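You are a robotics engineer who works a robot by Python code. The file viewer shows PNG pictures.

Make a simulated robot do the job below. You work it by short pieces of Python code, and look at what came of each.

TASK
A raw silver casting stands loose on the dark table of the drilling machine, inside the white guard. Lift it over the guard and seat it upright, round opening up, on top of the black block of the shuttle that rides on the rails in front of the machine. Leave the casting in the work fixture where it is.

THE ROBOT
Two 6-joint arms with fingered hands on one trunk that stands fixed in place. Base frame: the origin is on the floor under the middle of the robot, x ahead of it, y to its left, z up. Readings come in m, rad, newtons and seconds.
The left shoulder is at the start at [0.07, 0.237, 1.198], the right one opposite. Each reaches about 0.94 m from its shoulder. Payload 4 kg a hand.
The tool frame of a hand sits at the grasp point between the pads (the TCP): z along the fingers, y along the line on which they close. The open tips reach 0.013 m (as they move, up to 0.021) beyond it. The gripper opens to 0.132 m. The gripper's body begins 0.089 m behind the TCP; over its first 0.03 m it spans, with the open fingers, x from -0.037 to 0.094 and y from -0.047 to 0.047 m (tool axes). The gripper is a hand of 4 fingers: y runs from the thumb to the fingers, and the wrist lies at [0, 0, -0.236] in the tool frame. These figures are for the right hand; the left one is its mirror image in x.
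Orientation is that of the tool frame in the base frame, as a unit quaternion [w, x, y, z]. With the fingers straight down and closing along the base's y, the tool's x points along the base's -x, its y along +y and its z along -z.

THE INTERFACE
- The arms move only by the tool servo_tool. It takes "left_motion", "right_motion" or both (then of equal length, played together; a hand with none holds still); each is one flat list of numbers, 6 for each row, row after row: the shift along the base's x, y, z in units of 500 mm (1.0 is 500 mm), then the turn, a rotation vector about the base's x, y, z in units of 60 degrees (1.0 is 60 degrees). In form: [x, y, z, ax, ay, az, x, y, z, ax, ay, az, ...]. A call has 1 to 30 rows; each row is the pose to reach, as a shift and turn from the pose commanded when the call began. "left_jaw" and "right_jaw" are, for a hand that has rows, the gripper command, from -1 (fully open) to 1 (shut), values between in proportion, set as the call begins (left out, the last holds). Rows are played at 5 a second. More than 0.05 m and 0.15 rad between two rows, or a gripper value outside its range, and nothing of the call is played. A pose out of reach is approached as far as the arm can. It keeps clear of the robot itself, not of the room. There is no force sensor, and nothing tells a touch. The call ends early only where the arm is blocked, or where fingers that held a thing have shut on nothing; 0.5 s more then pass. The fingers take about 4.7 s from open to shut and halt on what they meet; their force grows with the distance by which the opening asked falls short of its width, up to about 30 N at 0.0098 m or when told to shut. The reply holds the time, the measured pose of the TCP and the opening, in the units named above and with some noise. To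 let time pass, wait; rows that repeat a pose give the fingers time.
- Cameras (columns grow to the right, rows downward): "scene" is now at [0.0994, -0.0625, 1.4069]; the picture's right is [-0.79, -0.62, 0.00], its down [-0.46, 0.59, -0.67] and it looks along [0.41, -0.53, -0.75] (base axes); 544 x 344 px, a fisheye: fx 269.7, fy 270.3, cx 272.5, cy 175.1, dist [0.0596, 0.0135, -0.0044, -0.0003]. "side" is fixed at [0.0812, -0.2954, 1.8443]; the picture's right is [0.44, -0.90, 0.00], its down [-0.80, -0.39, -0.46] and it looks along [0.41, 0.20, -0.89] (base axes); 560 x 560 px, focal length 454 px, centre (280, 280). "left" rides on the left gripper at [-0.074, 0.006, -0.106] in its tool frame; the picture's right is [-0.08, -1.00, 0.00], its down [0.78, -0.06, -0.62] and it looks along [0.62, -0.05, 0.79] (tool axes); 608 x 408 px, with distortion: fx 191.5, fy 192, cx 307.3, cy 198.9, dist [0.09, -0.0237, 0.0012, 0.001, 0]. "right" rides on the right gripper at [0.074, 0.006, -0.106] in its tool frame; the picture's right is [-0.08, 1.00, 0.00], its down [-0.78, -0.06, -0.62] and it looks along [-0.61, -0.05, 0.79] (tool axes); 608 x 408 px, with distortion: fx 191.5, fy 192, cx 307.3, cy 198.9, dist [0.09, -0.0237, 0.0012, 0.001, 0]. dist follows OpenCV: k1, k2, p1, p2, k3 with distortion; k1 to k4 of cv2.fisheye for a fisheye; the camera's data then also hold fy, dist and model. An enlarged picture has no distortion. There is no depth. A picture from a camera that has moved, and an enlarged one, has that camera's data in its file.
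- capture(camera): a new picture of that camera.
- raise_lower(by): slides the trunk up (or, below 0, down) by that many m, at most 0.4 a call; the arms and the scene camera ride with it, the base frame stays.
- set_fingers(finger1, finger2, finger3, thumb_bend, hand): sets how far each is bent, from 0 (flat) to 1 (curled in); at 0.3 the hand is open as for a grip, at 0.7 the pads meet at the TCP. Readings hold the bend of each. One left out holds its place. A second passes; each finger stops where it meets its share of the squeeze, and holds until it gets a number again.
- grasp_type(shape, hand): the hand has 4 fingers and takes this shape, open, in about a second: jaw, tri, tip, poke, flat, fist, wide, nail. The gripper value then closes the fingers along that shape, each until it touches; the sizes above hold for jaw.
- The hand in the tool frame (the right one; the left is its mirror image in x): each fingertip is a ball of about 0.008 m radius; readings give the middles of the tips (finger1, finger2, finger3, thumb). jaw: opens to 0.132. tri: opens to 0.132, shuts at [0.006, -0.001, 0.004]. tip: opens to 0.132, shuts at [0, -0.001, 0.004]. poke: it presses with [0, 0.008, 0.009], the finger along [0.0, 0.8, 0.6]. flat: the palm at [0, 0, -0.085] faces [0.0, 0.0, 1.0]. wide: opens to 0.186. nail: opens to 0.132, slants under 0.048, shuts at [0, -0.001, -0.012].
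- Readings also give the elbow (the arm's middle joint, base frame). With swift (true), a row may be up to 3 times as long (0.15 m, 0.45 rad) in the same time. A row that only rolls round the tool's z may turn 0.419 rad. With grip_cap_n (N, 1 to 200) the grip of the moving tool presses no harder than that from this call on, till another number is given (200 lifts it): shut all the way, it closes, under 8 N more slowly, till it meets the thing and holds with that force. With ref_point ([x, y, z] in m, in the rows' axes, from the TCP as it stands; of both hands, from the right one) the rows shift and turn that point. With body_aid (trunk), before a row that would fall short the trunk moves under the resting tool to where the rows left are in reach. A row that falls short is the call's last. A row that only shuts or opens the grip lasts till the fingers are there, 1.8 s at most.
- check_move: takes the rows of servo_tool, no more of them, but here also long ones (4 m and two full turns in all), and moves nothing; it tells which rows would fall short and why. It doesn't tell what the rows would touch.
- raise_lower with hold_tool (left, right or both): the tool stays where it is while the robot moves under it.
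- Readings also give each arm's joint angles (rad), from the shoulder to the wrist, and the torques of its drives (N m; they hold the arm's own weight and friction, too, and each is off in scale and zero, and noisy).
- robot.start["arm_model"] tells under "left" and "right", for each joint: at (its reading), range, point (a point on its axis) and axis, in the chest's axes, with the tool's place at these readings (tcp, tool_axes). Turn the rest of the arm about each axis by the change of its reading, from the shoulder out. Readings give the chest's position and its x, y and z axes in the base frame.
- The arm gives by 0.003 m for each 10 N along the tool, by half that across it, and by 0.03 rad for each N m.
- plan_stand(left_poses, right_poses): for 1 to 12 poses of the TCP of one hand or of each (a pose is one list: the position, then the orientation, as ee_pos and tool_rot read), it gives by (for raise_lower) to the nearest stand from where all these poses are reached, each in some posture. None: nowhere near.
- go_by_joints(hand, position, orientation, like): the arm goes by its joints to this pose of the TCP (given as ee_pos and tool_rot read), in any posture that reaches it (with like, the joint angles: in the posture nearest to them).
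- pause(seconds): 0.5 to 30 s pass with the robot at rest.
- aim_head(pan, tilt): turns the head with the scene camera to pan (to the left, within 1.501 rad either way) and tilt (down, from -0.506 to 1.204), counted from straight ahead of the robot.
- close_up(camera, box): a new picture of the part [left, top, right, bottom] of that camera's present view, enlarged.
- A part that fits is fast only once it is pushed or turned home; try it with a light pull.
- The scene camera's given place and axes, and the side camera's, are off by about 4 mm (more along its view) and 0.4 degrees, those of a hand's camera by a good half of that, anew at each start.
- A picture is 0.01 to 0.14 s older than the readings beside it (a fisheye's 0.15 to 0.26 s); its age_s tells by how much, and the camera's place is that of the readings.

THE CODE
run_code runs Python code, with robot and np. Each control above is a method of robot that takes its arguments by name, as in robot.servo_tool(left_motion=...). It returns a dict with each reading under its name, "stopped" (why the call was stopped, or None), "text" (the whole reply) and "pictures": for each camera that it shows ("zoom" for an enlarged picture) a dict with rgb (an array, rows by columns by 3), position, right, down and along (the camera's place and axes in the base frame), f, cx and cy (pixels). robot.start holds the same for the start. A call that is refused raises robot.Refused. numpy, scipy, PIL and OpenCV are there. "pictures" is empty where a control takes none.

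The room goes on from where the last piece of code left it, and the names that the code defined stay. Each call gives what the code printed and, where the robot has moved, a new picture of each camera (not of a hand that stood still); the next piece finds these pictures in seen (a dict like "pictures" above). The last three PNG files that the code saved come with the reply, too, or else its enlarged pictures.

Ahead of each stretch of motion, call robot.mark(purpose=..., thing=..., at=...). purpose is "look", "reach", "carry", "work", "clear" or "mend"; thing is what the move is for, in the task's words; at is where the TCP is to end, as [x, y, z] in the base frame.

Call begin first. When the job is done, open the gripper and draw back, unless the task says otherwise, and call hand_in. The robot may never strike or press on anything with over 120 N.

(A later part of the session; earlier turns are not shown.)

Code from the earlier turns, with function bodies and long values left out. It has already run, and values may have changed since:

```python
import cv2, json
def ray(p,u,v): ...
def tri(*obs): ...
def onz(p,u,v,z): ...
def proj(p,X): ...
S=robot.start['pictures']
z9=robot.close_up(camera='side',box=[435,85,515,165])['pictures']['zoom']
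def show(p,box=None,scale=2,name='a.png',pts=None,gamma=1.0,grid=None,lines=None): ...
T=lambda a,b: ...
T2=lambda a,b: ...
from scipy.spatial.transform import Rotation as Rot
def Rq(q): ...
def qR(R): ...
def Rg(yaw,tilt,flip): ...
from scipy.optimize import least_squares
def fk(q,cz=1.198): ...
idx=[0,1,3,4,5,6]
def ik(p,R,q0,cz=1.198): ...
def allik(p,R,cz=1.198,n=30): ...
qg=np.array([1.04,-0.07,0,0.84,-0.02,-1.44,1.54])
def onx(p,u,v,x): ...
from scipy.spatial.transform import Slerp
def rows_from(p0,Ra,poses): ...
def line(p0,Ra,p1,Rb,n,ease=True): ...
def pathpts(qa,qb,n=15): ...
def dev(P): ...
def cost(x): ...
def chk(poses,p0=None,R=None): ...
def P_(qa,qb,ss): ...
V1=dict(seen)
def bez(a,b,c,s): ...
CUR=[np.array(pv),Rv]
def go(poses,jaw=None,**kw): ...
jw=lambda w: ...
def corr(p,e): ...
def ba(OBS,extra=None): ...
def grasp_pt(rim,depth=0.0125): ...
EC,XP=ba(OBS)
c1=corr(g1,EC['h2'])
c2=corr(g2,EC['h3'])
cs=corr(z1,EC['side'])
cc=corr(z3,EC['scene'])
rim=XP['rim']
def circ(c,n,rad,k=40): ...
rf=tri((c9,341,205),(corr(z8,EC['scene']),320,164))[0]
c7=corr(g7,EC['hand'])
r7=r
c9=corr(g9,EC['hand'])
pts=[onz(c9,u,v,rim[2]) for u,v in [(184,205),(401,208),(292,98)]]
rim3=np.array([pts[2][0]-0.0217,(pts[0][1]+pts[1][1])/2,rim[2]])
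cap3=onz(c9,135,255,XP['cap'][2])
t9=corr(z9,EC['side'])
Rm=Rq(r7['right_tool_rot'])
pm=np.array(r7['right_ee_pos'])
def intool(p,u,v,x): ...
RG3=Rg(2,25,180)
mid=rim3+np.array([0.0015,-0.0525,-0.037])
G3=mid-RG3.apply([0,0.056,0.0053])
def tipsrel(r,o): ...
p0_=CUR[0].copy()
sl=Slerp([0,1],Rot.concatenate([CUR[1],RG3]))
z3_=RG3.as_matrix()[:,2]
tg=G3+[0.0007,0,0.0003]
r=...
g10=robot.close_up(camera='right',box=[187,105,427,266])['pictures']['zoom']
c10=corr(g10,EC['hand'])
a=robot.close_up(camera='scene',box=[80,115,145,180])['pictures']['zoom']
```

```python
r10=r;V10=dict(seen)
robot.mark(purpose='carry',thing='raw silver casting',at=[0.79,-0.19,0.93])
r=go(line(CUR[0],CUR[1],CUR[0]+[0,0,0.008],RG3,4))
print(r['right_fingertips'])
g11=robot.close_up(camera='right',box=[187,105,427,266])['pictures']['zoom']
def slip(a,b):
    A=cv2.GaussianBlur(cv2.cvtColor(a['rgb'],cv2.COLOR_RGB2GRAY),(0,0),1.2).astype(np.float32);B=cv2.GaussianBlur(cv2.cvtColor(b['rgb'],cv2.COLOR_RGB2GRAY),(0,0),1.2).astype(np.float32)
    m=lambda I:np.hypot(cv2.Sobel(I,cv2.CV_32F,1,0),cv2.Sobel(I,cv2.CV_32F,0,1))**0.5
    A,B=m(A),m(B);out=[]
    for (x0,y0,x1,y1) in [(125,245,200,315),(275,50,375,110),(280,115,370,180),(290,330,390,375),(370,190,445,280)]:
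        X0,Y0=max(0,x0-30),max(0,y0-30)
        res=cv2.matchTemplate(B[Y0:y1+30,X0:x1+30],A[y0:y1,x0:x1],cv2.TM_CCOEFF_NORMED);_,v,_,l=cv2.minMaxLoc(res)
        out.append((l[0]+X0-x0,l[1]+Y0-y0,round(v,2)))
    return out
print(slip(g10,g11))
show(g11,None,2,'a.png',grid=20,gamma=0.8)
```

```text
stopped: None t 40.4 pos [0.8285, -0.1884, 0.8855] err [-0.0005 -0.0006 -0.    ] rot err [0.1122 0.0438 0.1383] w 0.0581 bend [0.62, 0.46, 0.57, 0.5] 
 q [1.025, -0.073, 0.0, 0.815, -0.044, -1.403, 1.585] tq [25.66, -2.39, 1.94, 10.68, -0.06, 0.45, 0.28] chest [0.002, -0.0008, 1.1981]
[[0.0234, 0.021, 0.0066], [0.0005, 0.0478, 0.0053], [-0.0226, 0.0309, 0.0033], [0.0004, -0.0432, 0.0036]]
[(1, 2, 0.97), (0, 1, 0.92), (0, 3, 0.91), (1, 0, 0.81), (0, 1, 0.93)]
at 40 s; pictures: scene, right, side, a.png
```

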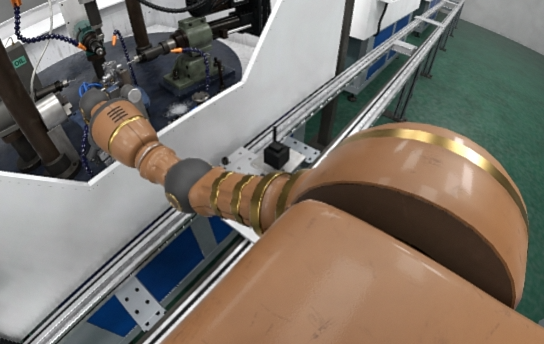

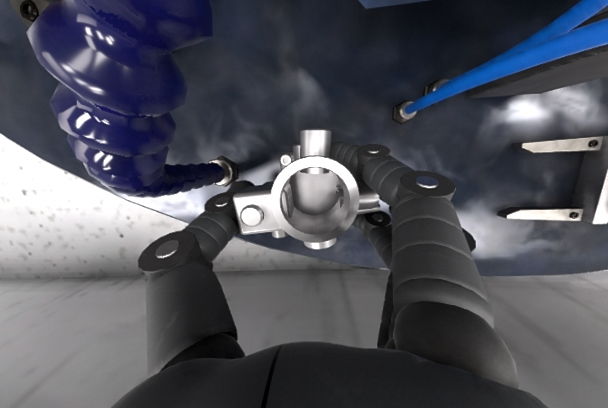

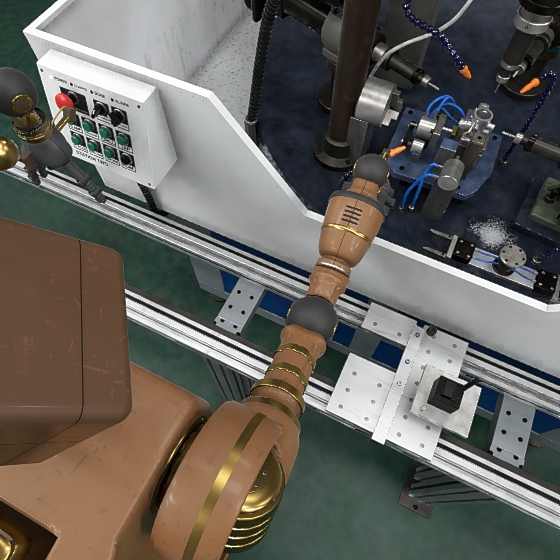

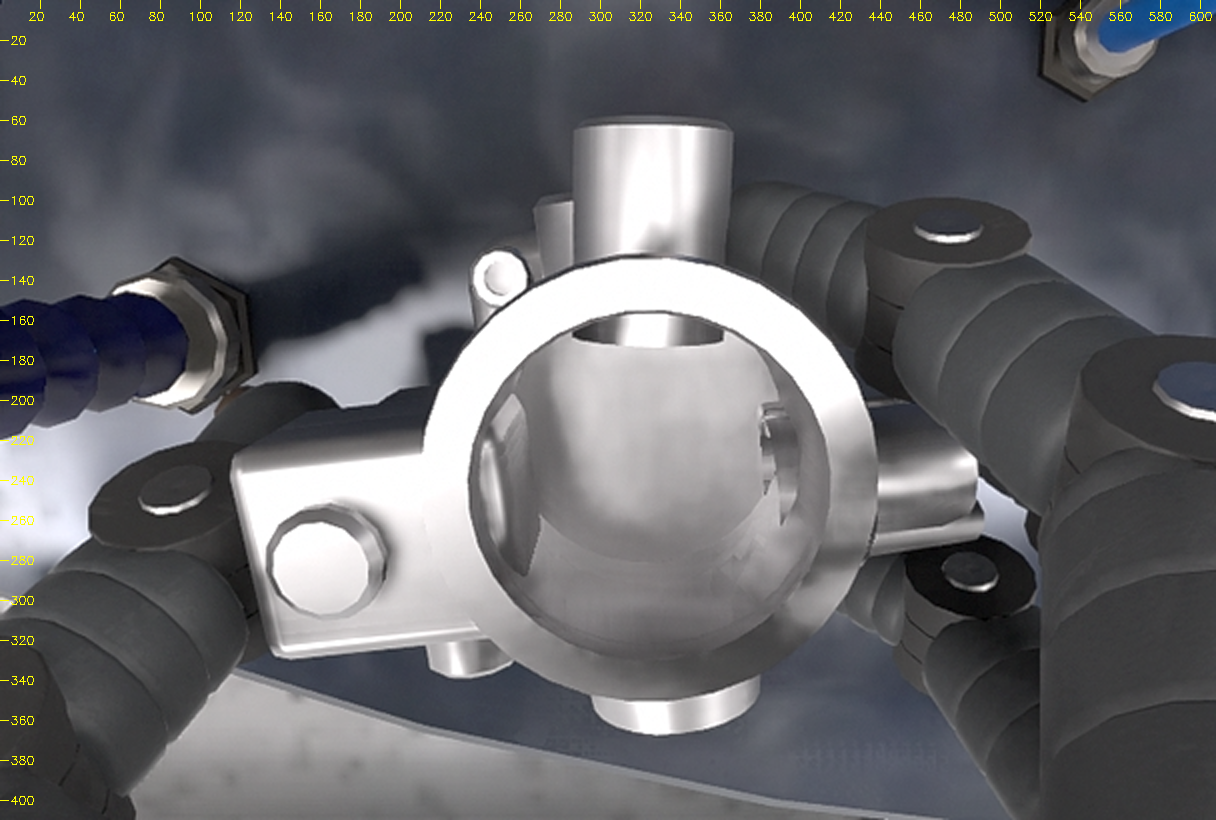

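```python
print('upper nozzle tip',tri((S['side'],469,78),(V1['right'],253,84)))
print('upper hose',tri((S['side'],407,12),(S['scene'],22,41)))
print('white hose',tri((S['side'],400,43),(V1['right'],170,55)))
print('chuck top',tri((S['side'],368,78),(V1['right'],140,91)))
PADC=(XP['p1']+XP['p2']+XP['p5']+XP['p6'])/4;BLK=(XP['b2']+XP['b3'])/2;print('pad',PADC,'block',BLK,'pad top',XP['p1'][2],XP['p3'][2])
for dz in (0.25,):
  q=qg.copy()
  for yaw in (0,):
    a_=np.array([0.78,-0.195,0.912+dz]);c_=np.array([0.437,-0.519,0.975]);b_=np.array([0.52,-0.36,1.12])
    for s in np.linspace(0,1,11):
        p=bez(a_,b_,c_,s);q,e=ik(p,Rg(yaw*s,25,180),q,1.198+dz);print(p,q,round(e,4),fk(q,1.198+dz)[2][3])
    for z in (0.95,0.93):
        q,e=ik(np.r_[c_[:2],z],Rg(yaw,25,180),q,1.198+dz);print(z,q,round(e,4))
```

```text
upper nozzle tip (array([ 1.0441, -0.2958,  1.1445]), [0.0019, 0.0019])
upper hose (array([ 1.0178, -0.1269,  1.267 ]), [0.0034, 0.0034])
white hose (array([ 1.0786, -0.1131,  1.142 ]), [0.0123, 0.0123])
chuck top (array([ 1.0269, -0.0691,  1.0667]), [0.0112, 0.0112])
pad [ 0.4394 -0.5233  0.8851] block [ 0.4396 -0.5239  0.8717] pad top 0.8897394221762172 0.8884884115339867
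[ 0.78  -0.195  1.162] [ 0.8756 -0.0808  0.      1.1825 -0.0731 -1.6231  1.6014] 0.0 [ 0.3641 -0.2078  1.2435]
[ 0.7298 -0.2279  1.1526] [ 0.7223 -0.0203  0.      1.4469 -0.0196 -1.7331  1.5733] 0.0 [ 0.3301 -0.2294  1.2002]
[ 0.6831 -0.2608  1.1411] [ 0.5919  0.0661  0.      1.6442  0.0671 -1.7998  1.5758] 0.0 [ 0.2952 -0.2604  1.169 ]
[ 0.6399 -0.2935  1.1275] [ 0.4694  0.1824  0.      1.7948  0.1885 -1.8242  1.6124] 0.0 [ 0.257  -0.3017  1.1481]
[ 0.6003 -0.326   1.1119] [ 0.3447  0.3303  0.      1.9062  0.3379 -1.7966  1.6806] 0.0 [ 0.2137 -0.3529  1.1398]
[ 0.5643 -0.3585  1.0942] [ 0.2097  0.5076  0.      1.9818  0.4985 -1.7056  1.7681] 0.0 [ 0.1655 -0.4109  1.1485]
[ 0.5317 -0.3908  1.0745] [ 0.0583  0.7068  0.      2.0228  0.6484 -1.5476  1.8585] 0.0 [ 0.1168 -0.4694  1.1781]
[ 0.5027 -0.4231  1.0527] [-0.1119  0.9159  0.      2.0302  0.771  -1.3321  1.9412] 0.0 [ 0.0764 -0.5209  1.2279]
[ 0.4773 -0.4552  1.0289] [-0.2969  1.118   0.      2.0054  0.859  -1.0814  2.0142] 0.0 [ 0.0537 -0.559   1.2892]
[ 0.4554 -0.4871  1.003 ] [-0.4792  1.2857  0.      1.9501  0.9122 -0.8326  2.0719] 0.0 [ 0.0509 -0.5806  1.3444]
[ 0.437 -0.519  0.975] [-0.6031  1.3552  0.      1.8659  0.9497 -0.6547  2.0561] 0.0 [ 0.0519 -0.5868  1.3674]
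0.95 [-0.4971  1.162   0.      1.8106  0.9147 -0.7607  1.8924] 0.0
0.93 [-0.4468  1.0585  0.      1.7629  0.8849 -0.7968  1.8056] 0.0
at 40 s; pictures: none, as the robot has not moved
```

```python
robot.mark(purpose='carry',thing='raw silver casting',at=[0.785,-0.195,1.16])
r=go(line(CUR[0],CUR[1],[0.785,-0.195,0.905],RG3,5))
g12=robot.close_up(camera='right',box=[187,105,427,266])['pictures']['zoom'];sp=slip(g11,g12);print(sp)
if max(abs(a)+abs(b) for a,b,c in sp[:3])<8:
    r=robot.raise_lower(by=0.255);print(r['text'])
    CUR[0]=CUR[0]+[0,0,0.255]
    g13=robot.close_up(camera='right',box=[187,105,427,266])['pictures']['zoom'];print(slip(g11,g13))
    show(g13,None,2,'a.png',grid=20,gamma=0.8)
```

```text
stopped: None t 41.9 pos [0.785, -0.1954, 0.9047] err [ 0.     -0.0004 -0.0003] rot err [0.0874 0.0434 0.2502] w 0.0581 bend [0.62, 0.46, 0.57, 0.5] 
 q [0.876, -0.072, 0.0, 1.159, -0.047, -1.6, 1.566] tq [24.25, -1.6, 1.89, 9.69, -0.01, 0.46, 0.34] chest [0.0019, -0.0008, 1.1981]
[(0, 0, 0.96), (0, 0, 0.93), (0, 0, 0.98), (0, 0, 0.91), (0, 0, 0.94)]
t: 45.5
left_ee_pos: [0.4352, 0.3697, 1.3356]
left_tool_rot: [0.0, 0.0, 1.0, -0.001]
left_width: 0.1317
left_shape: jaw
left_bend: [0.3, 0.3, 0.3, 0.3]
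left_fingertips: [[-0.0236, 0.0739, 0.0052], [0.0006, 0.0741, 0.0048], [0.0228, 0.074, 0.0057], [-0.0002, -0.0759, 0.0034]]
left_joint angles: [-0.147, 2.482, 0.0, 2.089, 2.356, -1.031, 1.932]
left_joint torques: [9.73, 9.71, 0.25, -5.57, 0.1, -0.09, -0.03]
left_elbow: [0.1434, 0.4576, 1.7279]
right_ee_pos: [0.7854, -0.1961, 1.1588]
right_tool_rot: [-0.006, 0.976, 0.018, 0.216]
right_width: 0.058
right_shape: jaw
right_bend: [0.62, 0.46, 0.57, 0.5]
right_fingertips: [[0.0234, 0.021, 0.0066], [0.0005, 0.0478, 0.0053], [-0.0228, 0.0306, 0.0048], [0.0004, -0.0432, 0.0036]]
right_joint angles: [0.878, -0.07, 0.0, 1.157, -0.045, -1.599, 1.566]
right_joint torques: [24.63, -1.86, 1.95, 9.93, 0.08, 0.39, 0.2]
right_elbow: [0.3647, -0.2116, 1.2498]
trunk travel left (down, up): [-0.936, 0.004]
chest position: [0.0016, -0.0005, 1.4536]
chest axes: [[1.0, -0.0001, -0.0008], [0.0001, 1.0, 0.0001], [0.0008, -0.0001, 1.0]]
head pan, tilt: [-0.906, 0.841]
[(0, 1, 0.91), (0, 0, 0.83), (0, 1, 0.94), (0, 0, 0.76), (0, 0, 0.88)]
at 46 s; pictures: scene, right, left, side, a.png
```

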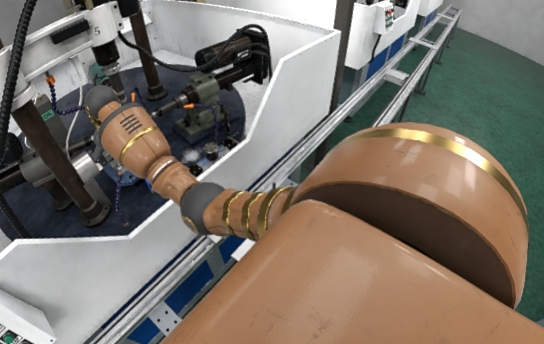

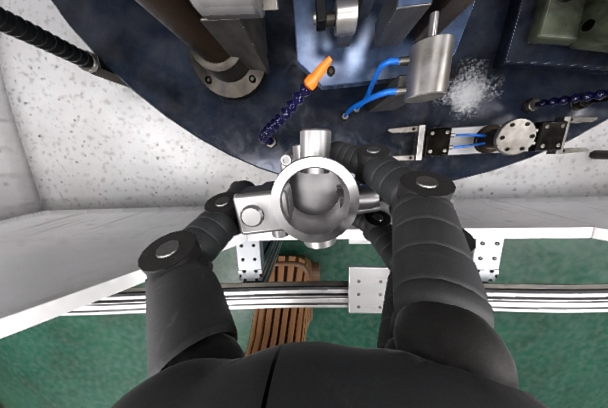

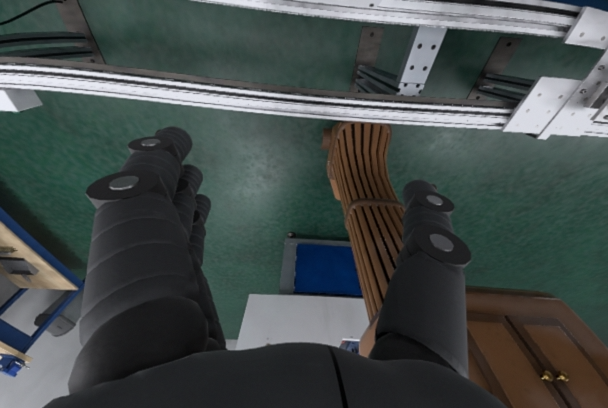

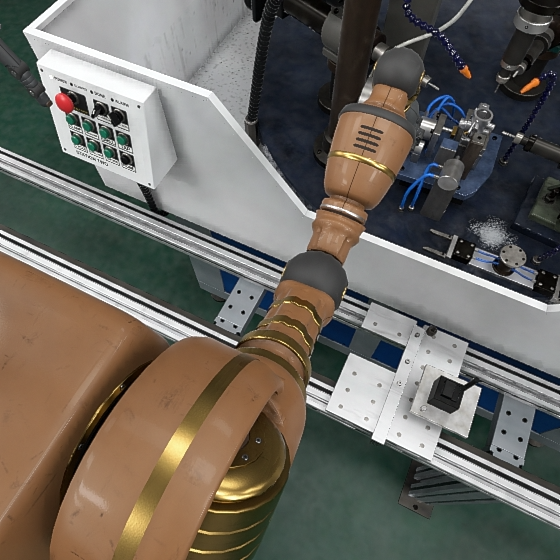

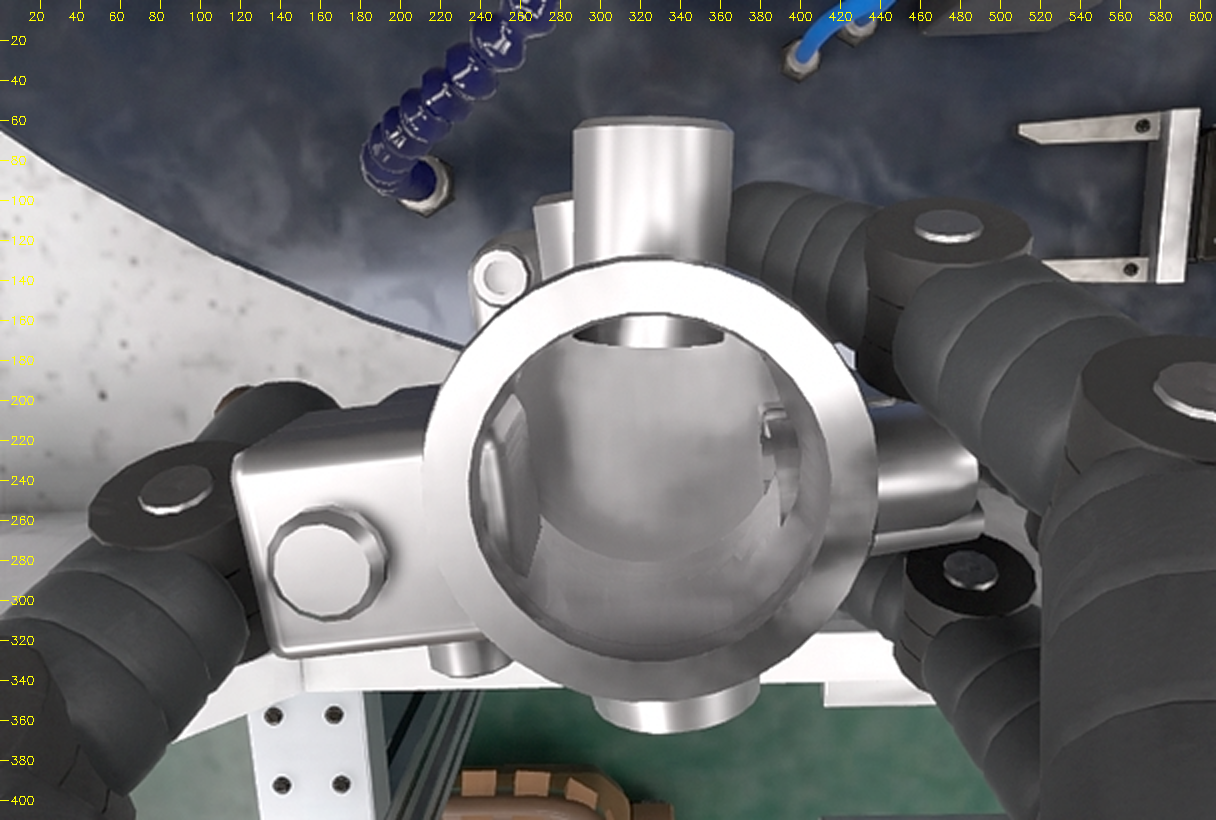

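```python
def fit_rim(c,c0,rad=0.0217,n=None):
    # edge points of the outer rim, back-projected on the rim plane
    g=cv2.GaussianBlur(cv2.cvtColor(c['rgb'],cv2.COLOR_RGB2GRAY).astype(np.float32),(0,0),0.8)
    from scipy.ndimage import map_coordinates
    P=[]
    for t in np.linspace(0,2*np.pi,72,endpoint=False):
        rs=np.linspace(rad-0.0016,rad+0.0016,41);X=c0+np.outer(rs,[np.cos(t),np.sin(t),0]);uv=proj(c,X)
        I=map_coordinates(g,[uv[:,1],uv[:,0]],order=1);d=np.abs(np.gradient(I));k=d.argmax()
        if d[k]>3: P.append(X[k,:2])
    P=np.array(P);s=least_squares(lambda x:np.linalg.norm(P-x[:2],axis=1)-x[2],[c0[0],c0[1],rad],loss='soft_l1',f_scale=0.0001)
    return s.x,len(P)
f10=fit_rim(c10,rim3+[0,-0.0013,0]);print(f10,fit_rim(c2,rim),fit_rim(c1,rim))
rim4=np.r_[f10[0][:2],rim[2]];cap4=onz(c10,157.5,281,XP['cap'][2])
dy=np.degrees(np.arctan2(*(cap4-rim4)[[1,0]])-np.arctan2(*(XP['cap']-rim)[[1,0]]));print('yaw change',dy)
e1=onz(c10,122,233,rim[2]-.004)-onz(c10,208,226,rim[2]-.004);e2=onz(c10,142,327,rim[2]-.004)-onz(c10,235,318,rim[2]-.004);e3=onz(c10,114,238,rim[2]-.005)-onz(c10,133,320,rim[2]-.005)
print(np.degrees(np.arctan2(-e1[0],e1[1])),np.degrees(np.arctan2(-e2[0],e2[1])),np.degrees(np.arctan2(e3[1],e3[0])))
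Rm=Rq(r10['right_tool_rot']);pm=np.array(r10['right_ee_pos'])
cyaw=2.2+dy
Rc=Rot.from_euler('y',-0.8,degrees=True)*Rot.from_euler('z',cyaw,degrees=True)
RC_T=Rm.inv()*Rc;RIM_T=Rm.inv().apply(rim4+[-0.00065,0,0]-pm);H=0.089
BASE_T=RIM_T+RC_T.apply([0,0,-H]);print(RIM_T,BASE_T)
RP=RC_T.inv();print(RP.as_matrix())
def tcp_for(base): return np.array(base)-RP.apply(BASE_T)
HOV=tcp_for([0.4395,-0.5225,0.905]);print('hover',HOV)
def bez3(a,b,c,d,s): return (1-s)**3*a+3*s*(1-s)**2*b+3*s*s*(1-s)*c+s**3*d
a_=CUR[0].copy();sl=Slerp([0,1],Rot.concatenate([CUR[1],RP]))
ss=[0.35*s+0.65*(3*s*s-2*s**3) for s in np.linspace(0,1,25)[1:]]
carry=[(bez3(a_,np.array([0.60,-0.26,1.13]),np.array([0.46,-0.40,0.975]),HOV,s),sl(min(s,1))) for s in ss]
q=np.array(r['right_joint angles']);pp=a_
for p,R in carry:
    q,e=ik(p,R,q,1.4535);print(p,round(np.linalg.norm(p-pp),3),q,round(e,4));pp=p
print(chk(carry+[(HOV-[0,0,0.035],RP)],CUR[0],CUR[1]))
```

```text
(array([ 0.8307, -0.1924,  0.0217]), 58) (array([ 0.8273, -0.1945,  0.0218]), 54) (array([ 0.8274, -0.1951,  0.0218]), 67)
yaw change 2.0887398609420806
2.97802065194979 4.666858371439128 5.8067269055316375
[ 0.0145  0.0049 -0.0286] [-0.0219  0.0051  0.0526]
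[[ 0.9116 -0.0395  0.4091]
 [-0.0372 -0.9992 -0.0135]
 [ 0.4093 -0.0029 -0.9124]]
hover [ 0.4382 -0.5175  0.962 ]
[ 0.7751 -0.1986  1.1583] 0.011 [ 0.8488 -0.0683  0.      1.2059 -0.0483 -1.6195  1.5655] 0.0
[ 0.762  -0.2036  1.1556] 0.014 [ 0.8068 -0.0615  0.      1.2781 -0.0438 -1.6498  1.5609] 0.0
[ 0.7459 -0.2101  1.1517] 0.018 [ 0.7573 -0.0513  0.      1.3597 -0.036  -1.6822  1.5563] 0.0
[ 0.7275 -0.2182  1.1465] 0.021 [ 0.7018 -0.0364  0.      1.4466 -0.0236 -1.7139  1.5527] 0.0
[ 0.7072 -0.2279  1.1397] 0.024 [ 0.6413 -0.0156  0.      1.535  -0.0047 -1.7425  1.5516] 0.0
[ 0.6854 -0.2393  1.1314] 0.026 [ 0.5767  0.0128  0.      1.622   0.0225 -1.7654  1.5547] 0.0
[ 0.6626 -0.2522  1.1214] 0.028 [ 0.5085  0.0506  0.      1.7047  0.0599 -1.7803  1.564 ] 0.0
[ 0.6394 -0.2666  1.11  ] 0.03 [ 0.4368  0.0993  0.      1.7808  0.1085 -1.7844  1.5814] 0.0
[ 0.6161 -0.2825  1.0973] 0.031 [ 0.362   0.1601  0.      1.8481  0.1685 -1.7752  1.608 ] 0.0
[ 0.5933 -0.2996  1.0836] 0.032 [ 0.2844  0.2332  0.      1.9049  0.2382 -1.7497  1.6438] 0.0
[ 0.5713 -0.3177  1.0693] 0.032 [ 0.2045  0.3174  0.      1.9497  0.3143 -1.7061  1.6869] 0.0
[ 0.5504 -0.3366  1.0546] 0.032 [ 0.1229  0.4104  0.      1.9818  0.392  -1.644   1.7342] 0.0
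[ 0.531  -0.3559  1.0402] 0.031 [ 0.0409  0.5086  0.      2.0012  0.4668 -1.5654  1.782 ] 0.0
[ 0.5134 -0.3754  1.0263] 0.03 [-0.0398  0.6076  0.      2.0086  0.5353 -1.4743  1.8271] 0.0
[ 0.4977 -0.3948  1.0133] 0.028 [-0.1172  0.7035  0.      2.0055  0.5957 -1.3764  1.867 ] 0.0
[ 0.484  -0.4137  1.0016] 0.026 [-0.1894  0.7927  0.      1.9937  0.6481 -1.2773  1.9005] 0.0
[ 0.4723 -0.4319  0.9914] 0.024 [-0.2547  0.873   0.      1.9755  0.6935 -1.1823  1.9269] 0.0
[ 0.4627 -0.4491  0.9828] 0.021 [-0.3118  0.9432  0.      1.9531  0.7335 -1.095   1.9462] 0.0
[ 0.455  -0.465   0.9759] 0.019 [-0.3603  1.0033  0.      1.9287  0.7696 -1.0179  1.9587] 0.0
[ 0.4491 -0.4793  0.9707] 0.016 [-0.4003  1.0538  0.      1.9041  0.8026 -0.952   1.9654] 0.0
[ 0.4447 -0.4919  0.9669] 0.014 [-0.4322  1.0952  0.      1.8808  0.8328 -0.8975  1.9672] 0.0
[ 0.4415 -0.5026  0.9644] 0.011 [-0.4568  1.1285  0.      1.86    0.86   -0.8541  1.9656] 0.0
[ 0.4395 -0.5112  0.9629] 0.009 [-0.475   1.1543  0.      1.8428  0.8832 -0.8211  1.9621] 0.0
[ 0.4382 -0.5175  0.962 ] 0.007 [-0.4876  1.1728  0.      1.8299  0.9013 -0.7979  1.9582] 0.0
every row is in reach
at 46 s; pictures: scene, side
```

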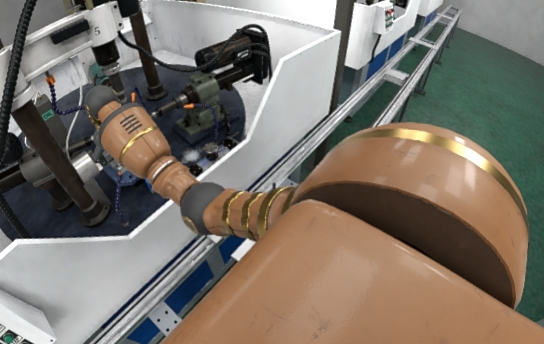

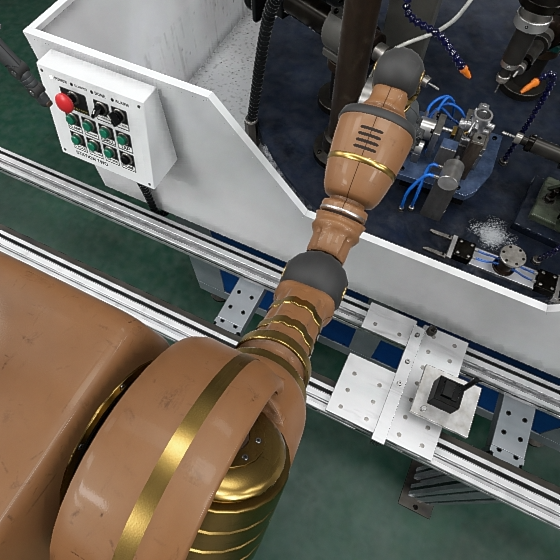

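```python
robot.mark(purpose='carry',thing='raw silver casting to the black block of the shuttle',at=[float(x) for x in HOV])
r=go(carry)
g14=robot.close_up(camera='right',box=[187,105,427,266])['pictures']['zoom'];print(slip(g11,g14))
s1_=robot.close_up(camera='side',box=[400,335,510,445])['pictures']['zoom']
s2_=robot.close_up(camera='scene',box=[245,160,311,226])['pictures']['zoom']
c14=corr(g14,EC['hand'])
PL=[XP['pl2'],XP['pl1'],XP['pl3'],XP['pl3']+XP['pl2']-XP['pl1'],XP['pl2']]
BL=[XP['b3'],XP['b1'],XP['b2'],XP['b2']+XP['b3']-XP['b1'],XP['b3']]
show(c14,None,2,'a.png',grid=20,gamma=0.8,lines=[PL,BL,circ(XP['pin'],[0,0,1],0.006)])
show(s1_,None,1.8,'b.png',grid=20,gamma=0.7);show(s2_,None,1.8,'c.png',grid=20,gamma=0.7)
```

```text
stopped: None t 50.7 pos [0.4372, -0.518, 0.9609] err [-0.001  -0.0005 -0.0011] rot err [ 0.1157  0.1489 -0.1364] w 0.058 bend [0.62, 0.46, 0.57, 0.5] 
 q [-0.499, 1.185, 0.0, 1.831, 0.906, -0.785, 1.969] tq [6.11, 14.96, 1.87, 4.59, -0.21, 0.39, 0.27] chest [0.0012, -0.0008, 1.4537]
[(0, 2, 0.87), (0, 1, 0.64), (0, 2, 0.87), (0, 0, 0.62), (-1, 1, 0.75)]
at 51 s; pictures: scene, right, side, a.png, b.png, c.png
```

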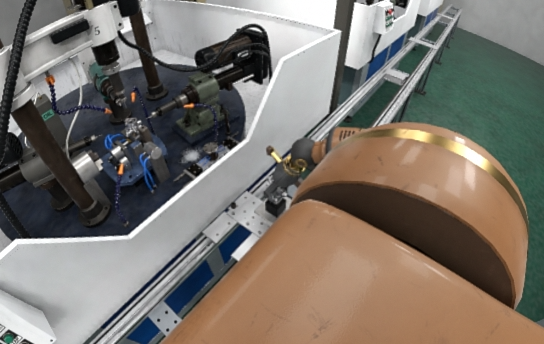

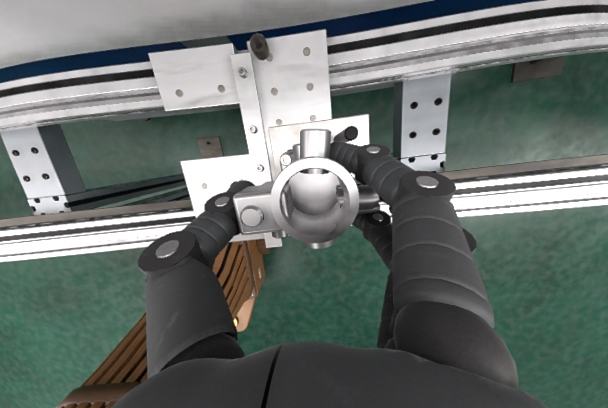

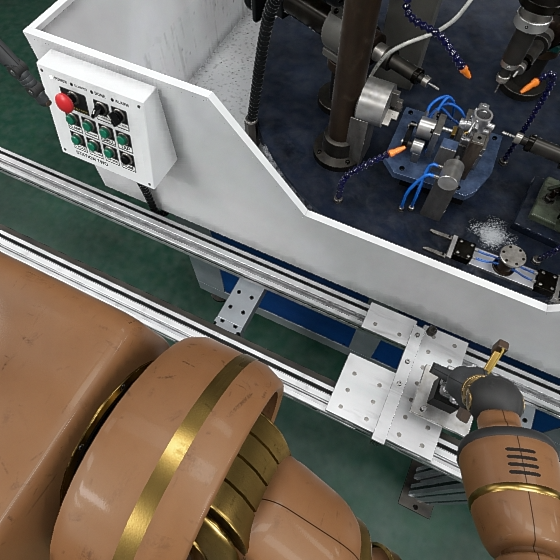

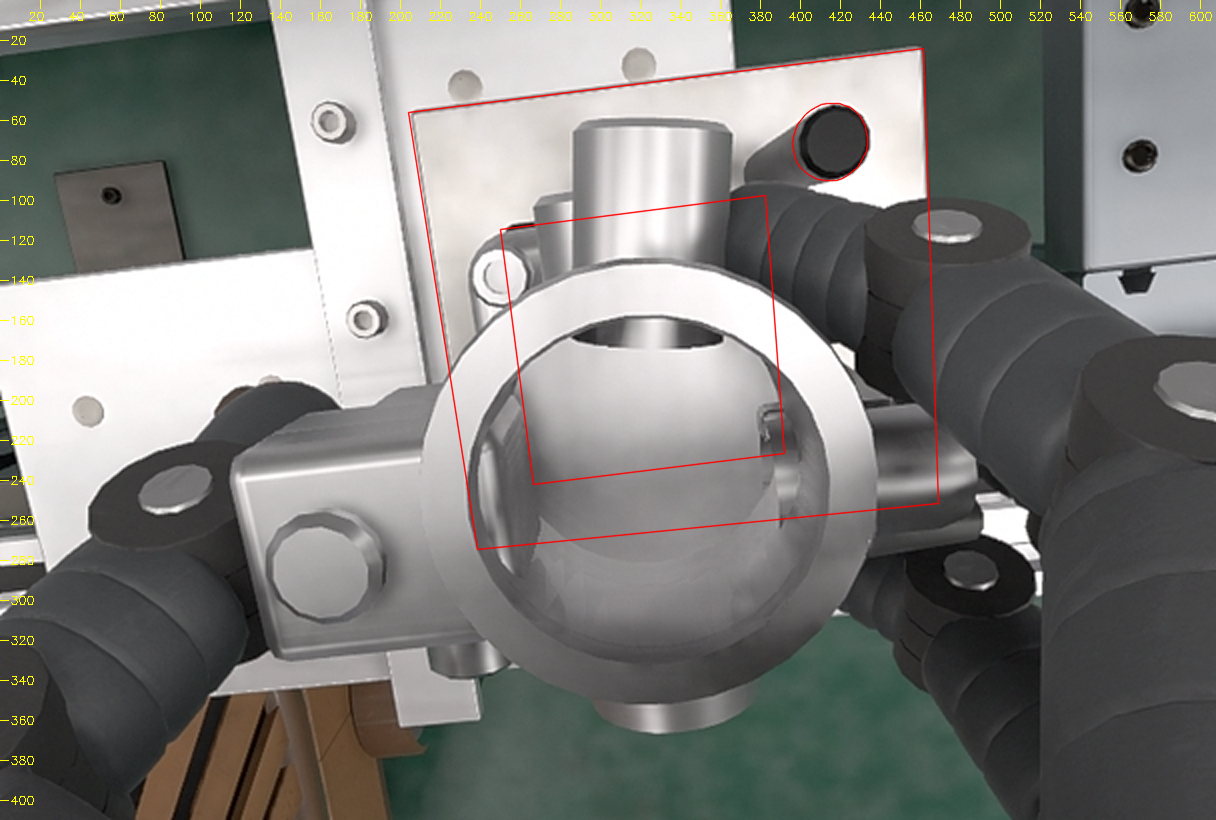

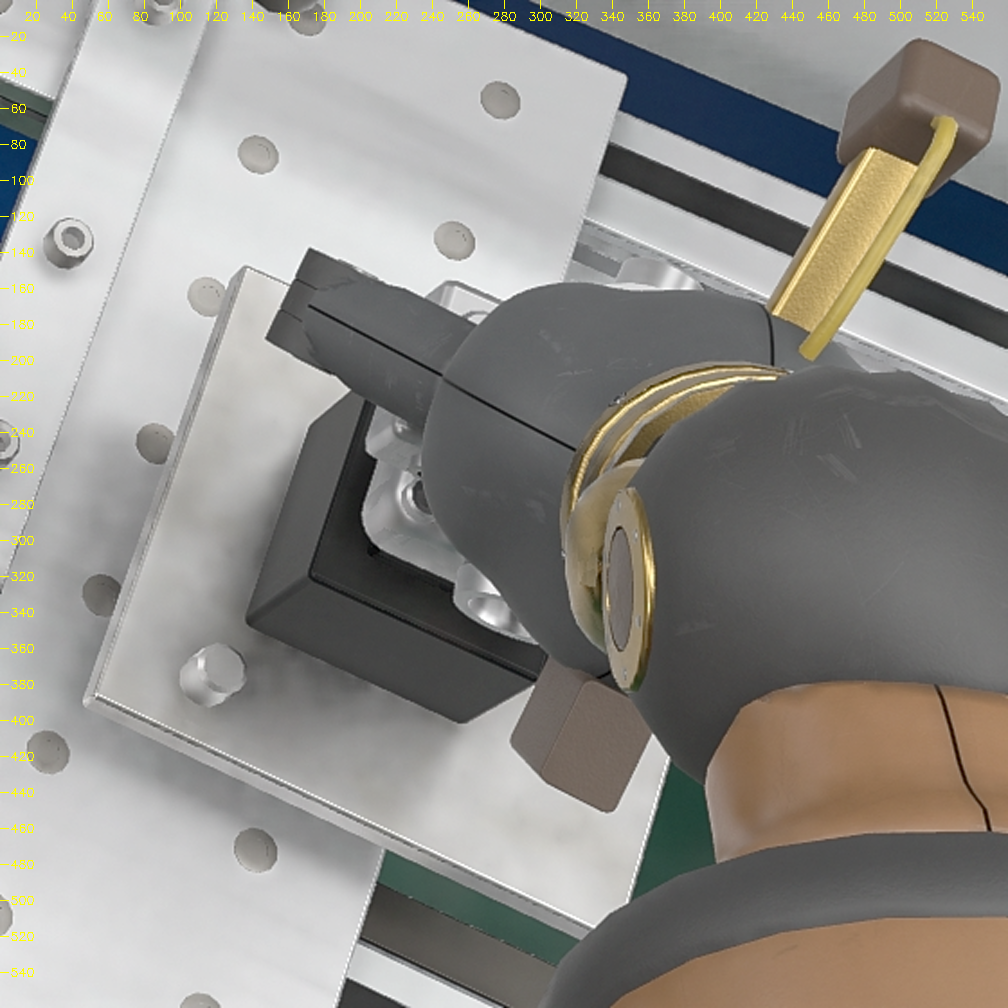

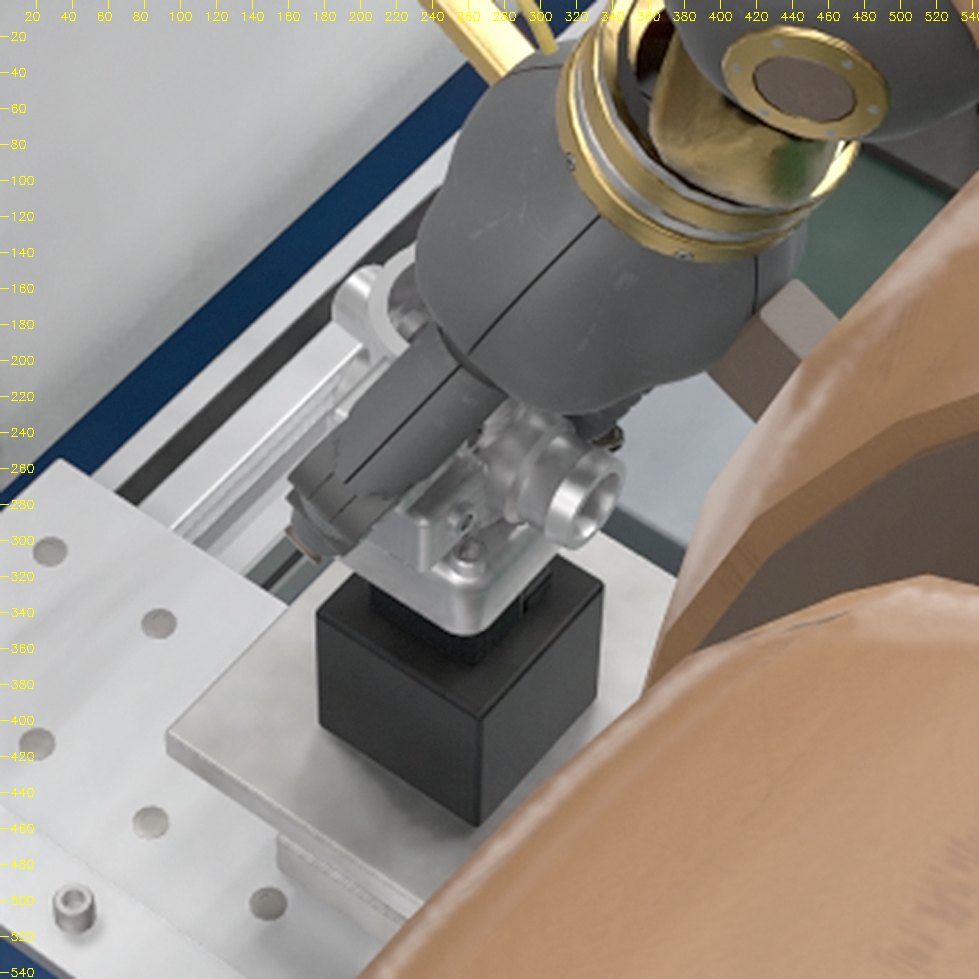

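```python
r14=r
def rsq(h,rc,z):
    P=[]
    for k,(sx,sy) in enumerate([(1,1),(-1,1),(-1,-1),(1,-1)]):
        for t in np.linspace(k*np.pi/2,(k+1)*np.pi/2,6): P.append([sx*(h-rc)+rc*np.cos(t),sy*(h-rc)+rc*np.sin(t),z])
    return np.array(P+P[:1])
def model(r):
    Rm=Rq(r['right_tool_rot']);pm=np.array(r['right_ee_pos']);o=pm+Rm.apply(RIM_T);R=Rm*RC_T
    L=[rsq(.025,.008,-H),circ([0,0,0],[0,0,1],.0217),circ([-.0195,.0195,-.0585],[0,0,1],.004),circ([.0195,.0195,-.0585],[0,0,1],.004),circ([-.0435,0,-.0436],[1,0,0],.0125)]
    print('rim',o,'base',o+R.apply([0,0,-H]),'euler',R.as_euler('xyz',degrees=True))
    return [o+R.apply(l) for l in L]
M_=model(r)
show(corr(s1_,EC['side']),[120,160,340,410],4,'b.png',grid=20,gamma=0.6,lines=M_+[BL]);show(corr(s2_,EC['scene']),[140,130,380,470],3,'c.png',grid=20,gamma=0.6,lines=M_+[BL])
```

```text
rim [ 0.4386 -0.5231  0.9929] base [ 0.4384 -0.5229  0.9039] euler [ 0.1156  0.149  -0.1362]
at 51 s; pictures: b.png, c.png
```

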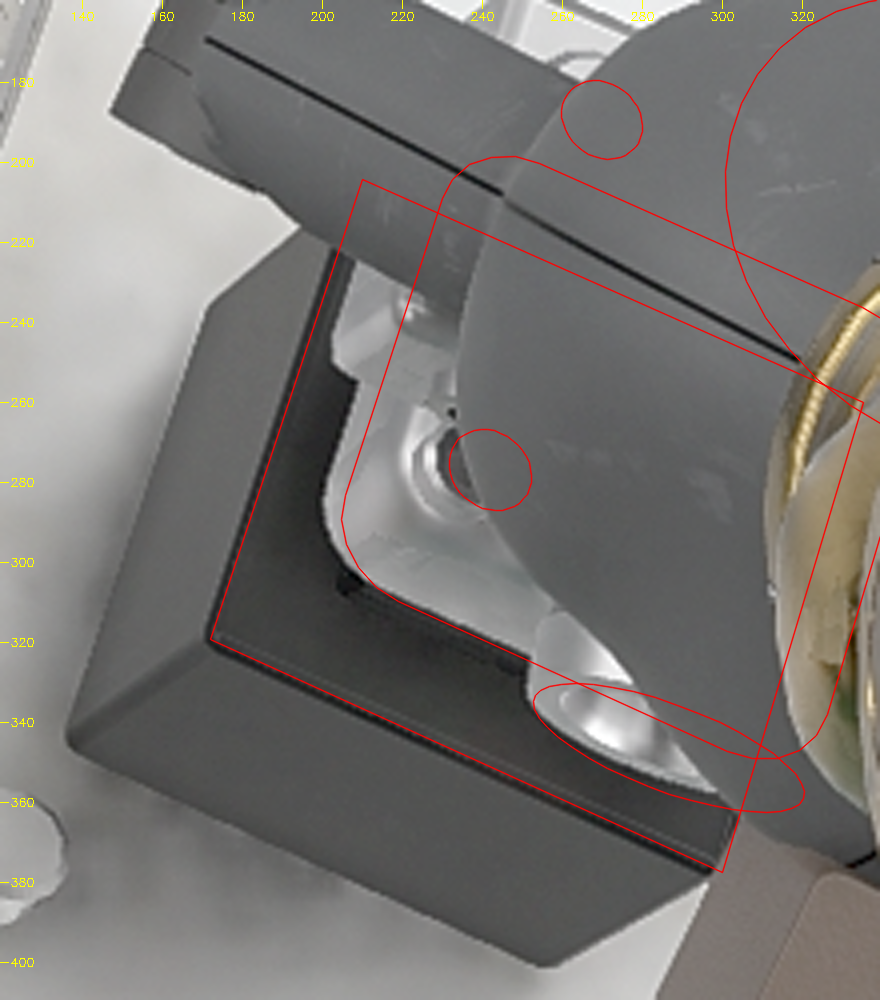

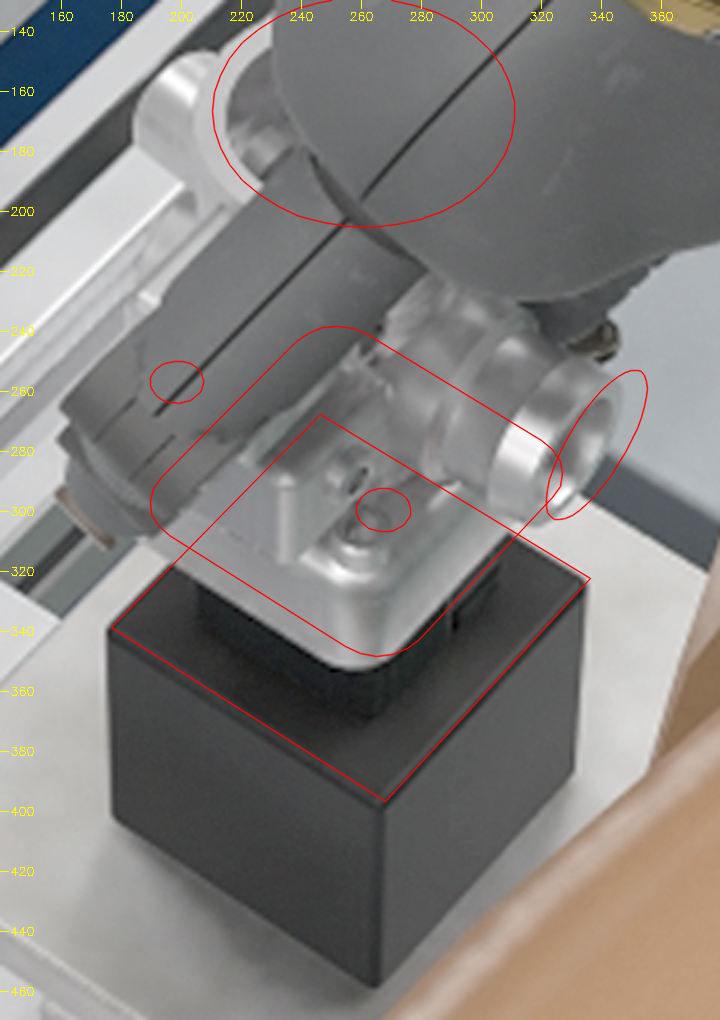

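```python
tg=CUR[0]+np.array([0.0007,-0.0015,-0.017])
robot.mark(purpose='carry',thing='raw silver casting onto the black block of the shuttle',at=[float(x) for x in tg])
p0_=CUR[0].copy()
r=go([(p0_+(tg-p0_)*np.array([min(1,2.5*s),min(1,2.5*s),s]),RP) for s in (0.15,0.38,0.6,0.78,0.9,1.0)])
def views(r):
    g=robot.close_up(camera='right',box=[187,105,427,266])['pictures']['zoom'];print('slip',slip(g14,g))
    a=robot.close_up(camera='side',box=[400,335,510,445])['pictures']['zoom']
    b=robot.close_up(camera='scene',box=[245,160,311,226])['pictures']['zoom']
    M_=model(r)
    show(corr(a,EC['side']),[120,160,340,410],4,'b.png',grid=20,gamma=0.6,lines=M_[:1]+[BL]);show(corr(b,EC['scene']),[140,130,380,470],3,'c.png',grid=20,gamma=0.55)
    return g,a,b
W1=views(r);print(r['right_fingertips'])
```

```text
stopped: None t 52.3 pos [0.4405, -0.5186, 0.9439] err [ 0.0016  0.0004 -0.0011] rot err [ 0.2038  0.1469 -0.0004] w 0.058 bend [0.62, 0.46, 0.57, 0.5] 
 q [-0.438, 1.082, 0.0, 1.785, 0.881, -0.834, 1.876] tq [6.08, 15.16, 1.93, 5.7, -0.21, 0.72, 0.26] chest [0.0017, -0.0004, 1.4536]
slip [(-1, -2, 0.94), (0, -1, 0.94), (0, -3, 0.9), (-1, 0, 0.77), (0, -1, 0.94)]
rim [ 0.4419 -0.5237  0.9759] base [ 0.4417 -0.5234  0.8869] euler [ 0.2038  0.1469 -0.0001]
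[[0.0234, 0.021, 0.0066], [0.0005, 0.0478, 0.0053], [-0.0228, 0.0306, 0.0048], [0.0004, -0.0432, 0.0036]]
at 52 s; pictures: scene, right, side, b.png, c.png
```

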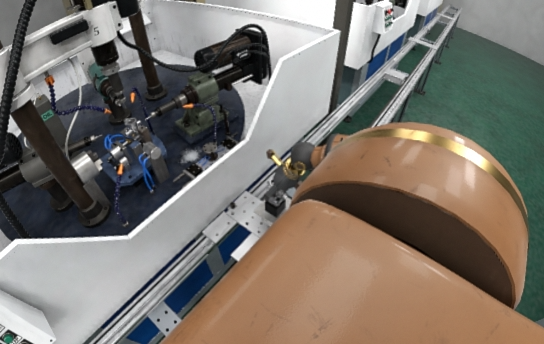

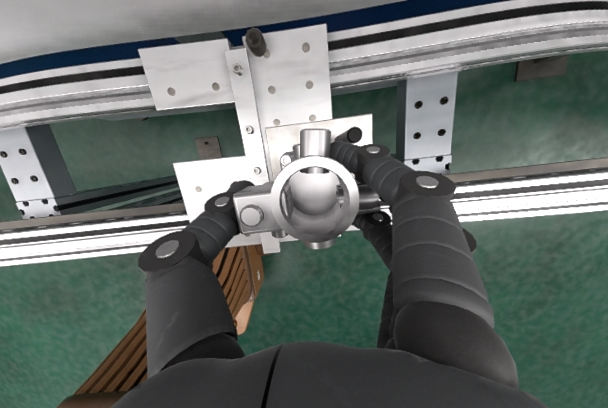

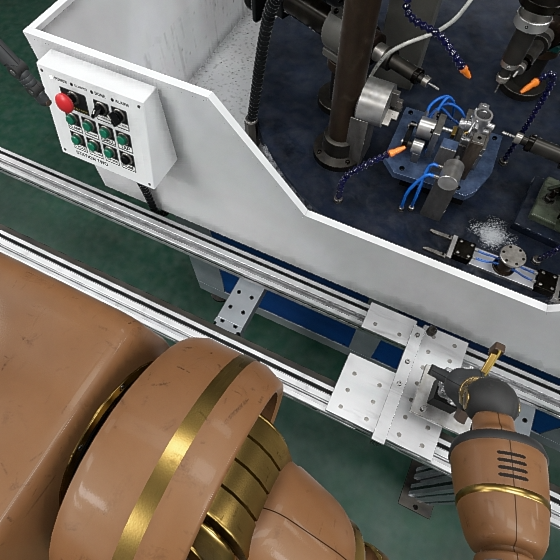

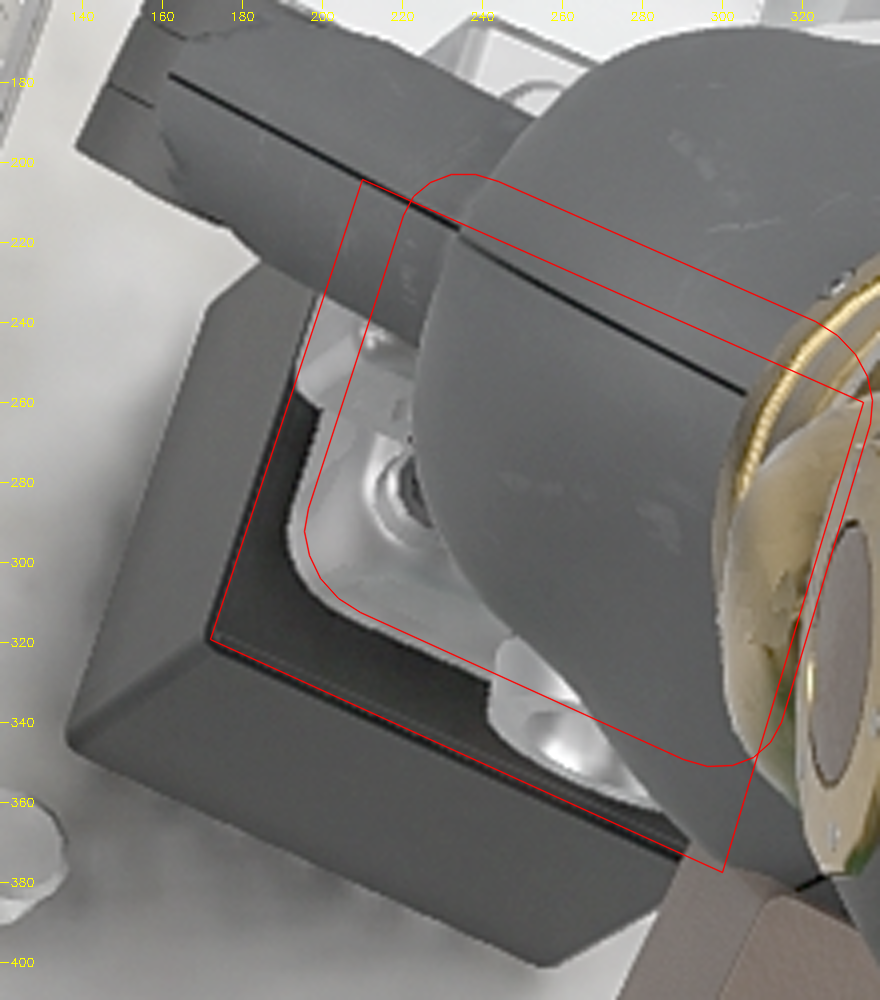

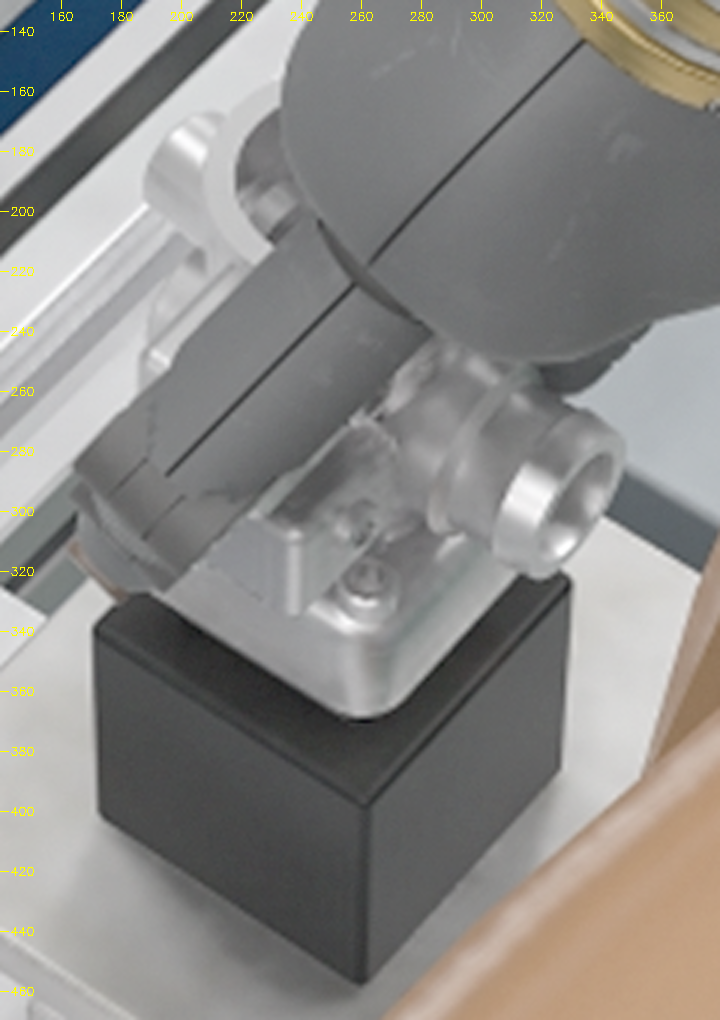

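```python
r15=r
tg=CUR[0]+np.array([-0.0007,0,-0.003])
robot.mark(purpose='work',thing='seat the casting on the black block',at=[float(x) for x in tg])
r=go(line(CUR[0],RP,tg,RP,3))
W2=views(r);print(r['right_fingertips'])
def Jt(q,pt,cz=1.4536):
    p,R,_=fk(q,cz);l=R.inv().apply(pt-p);J=[]
    for i in idx:
        d=np.zeros(7);d[i]=1e-5;p2,R2,_=fk(q+d,cz);J.append((p2+R2.apply(l)-pt)/1e-5)
    return np.array(J)
J=Jt(np.array(r['right_joint angles']),np.array([0.44,-0.52,0.888]));print(J)
w=1/np.array([.4,.4,.4,.07,.07,.07])
for rr in (r15,r):
    dt=(np.array(rr['right_joint torques'])-np.array(r14['right_joint torques']))[idx]
    print(dt,'F',-np.linalg.lstsq(J*w[:,None],dt*w,rcond=None)[0])
```

```text
stopped: None t 53.2 pos [0.4372, -0.5188, 0.9434] err [-0.001   0.0002  0.0014] rot err [ 0.2278  0.1466 -0.1124] w 0.058 bend [0.62, 0.46, 0.56, 0.5] 
 q [-0.449, 1.082, 0.0, 1.785, 0.878, -0.824, 1.881] tq [5.96, 14.36, 1.86, 5.11, -0.11, 0.36, 0.25] chest [0.0014, -0.0002, 1.4525]
slip [(0, 0, 0.98), (0, 0, 0.97), (0, 0, 0.99), (0, 0, 0.96), (0, 0, 0.99)]
rim [ 0.4386 -0.5239  0.9754] base [ 0.4384 -0.5236  0.8864] euler [ 0.2276  0.1469 -0.1121]
[[0.0234, 0.021, 0.0066], [0.0005, 0.0478, 0.0053], [-0.0228, 0.0306, 0.0048], [0.0004, -0.0432, 0.0036]]
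[[ 0.5659  0.      0.3703]
 [ 0.1229 -0.3492  0.2552]
 [ 0.1618  0.4838  0.2076]
 [-0.0522  0.2168 -0.0224]
 [ 0.2615  0.0766  0.0953]
 [-0.0004  0.0191 -0.0004]]
[-0.03  0.2   1.11  0.    0.33 -0.01] F [-0.7886 -0.4653 -0.6571]
[-0.15 -0.6   0.52  0.1  -0.03 -0.02] F [ 0.0898 -0.5468  0.3858]
at 53 s; pictures: scene, side, b.png, c.png
```

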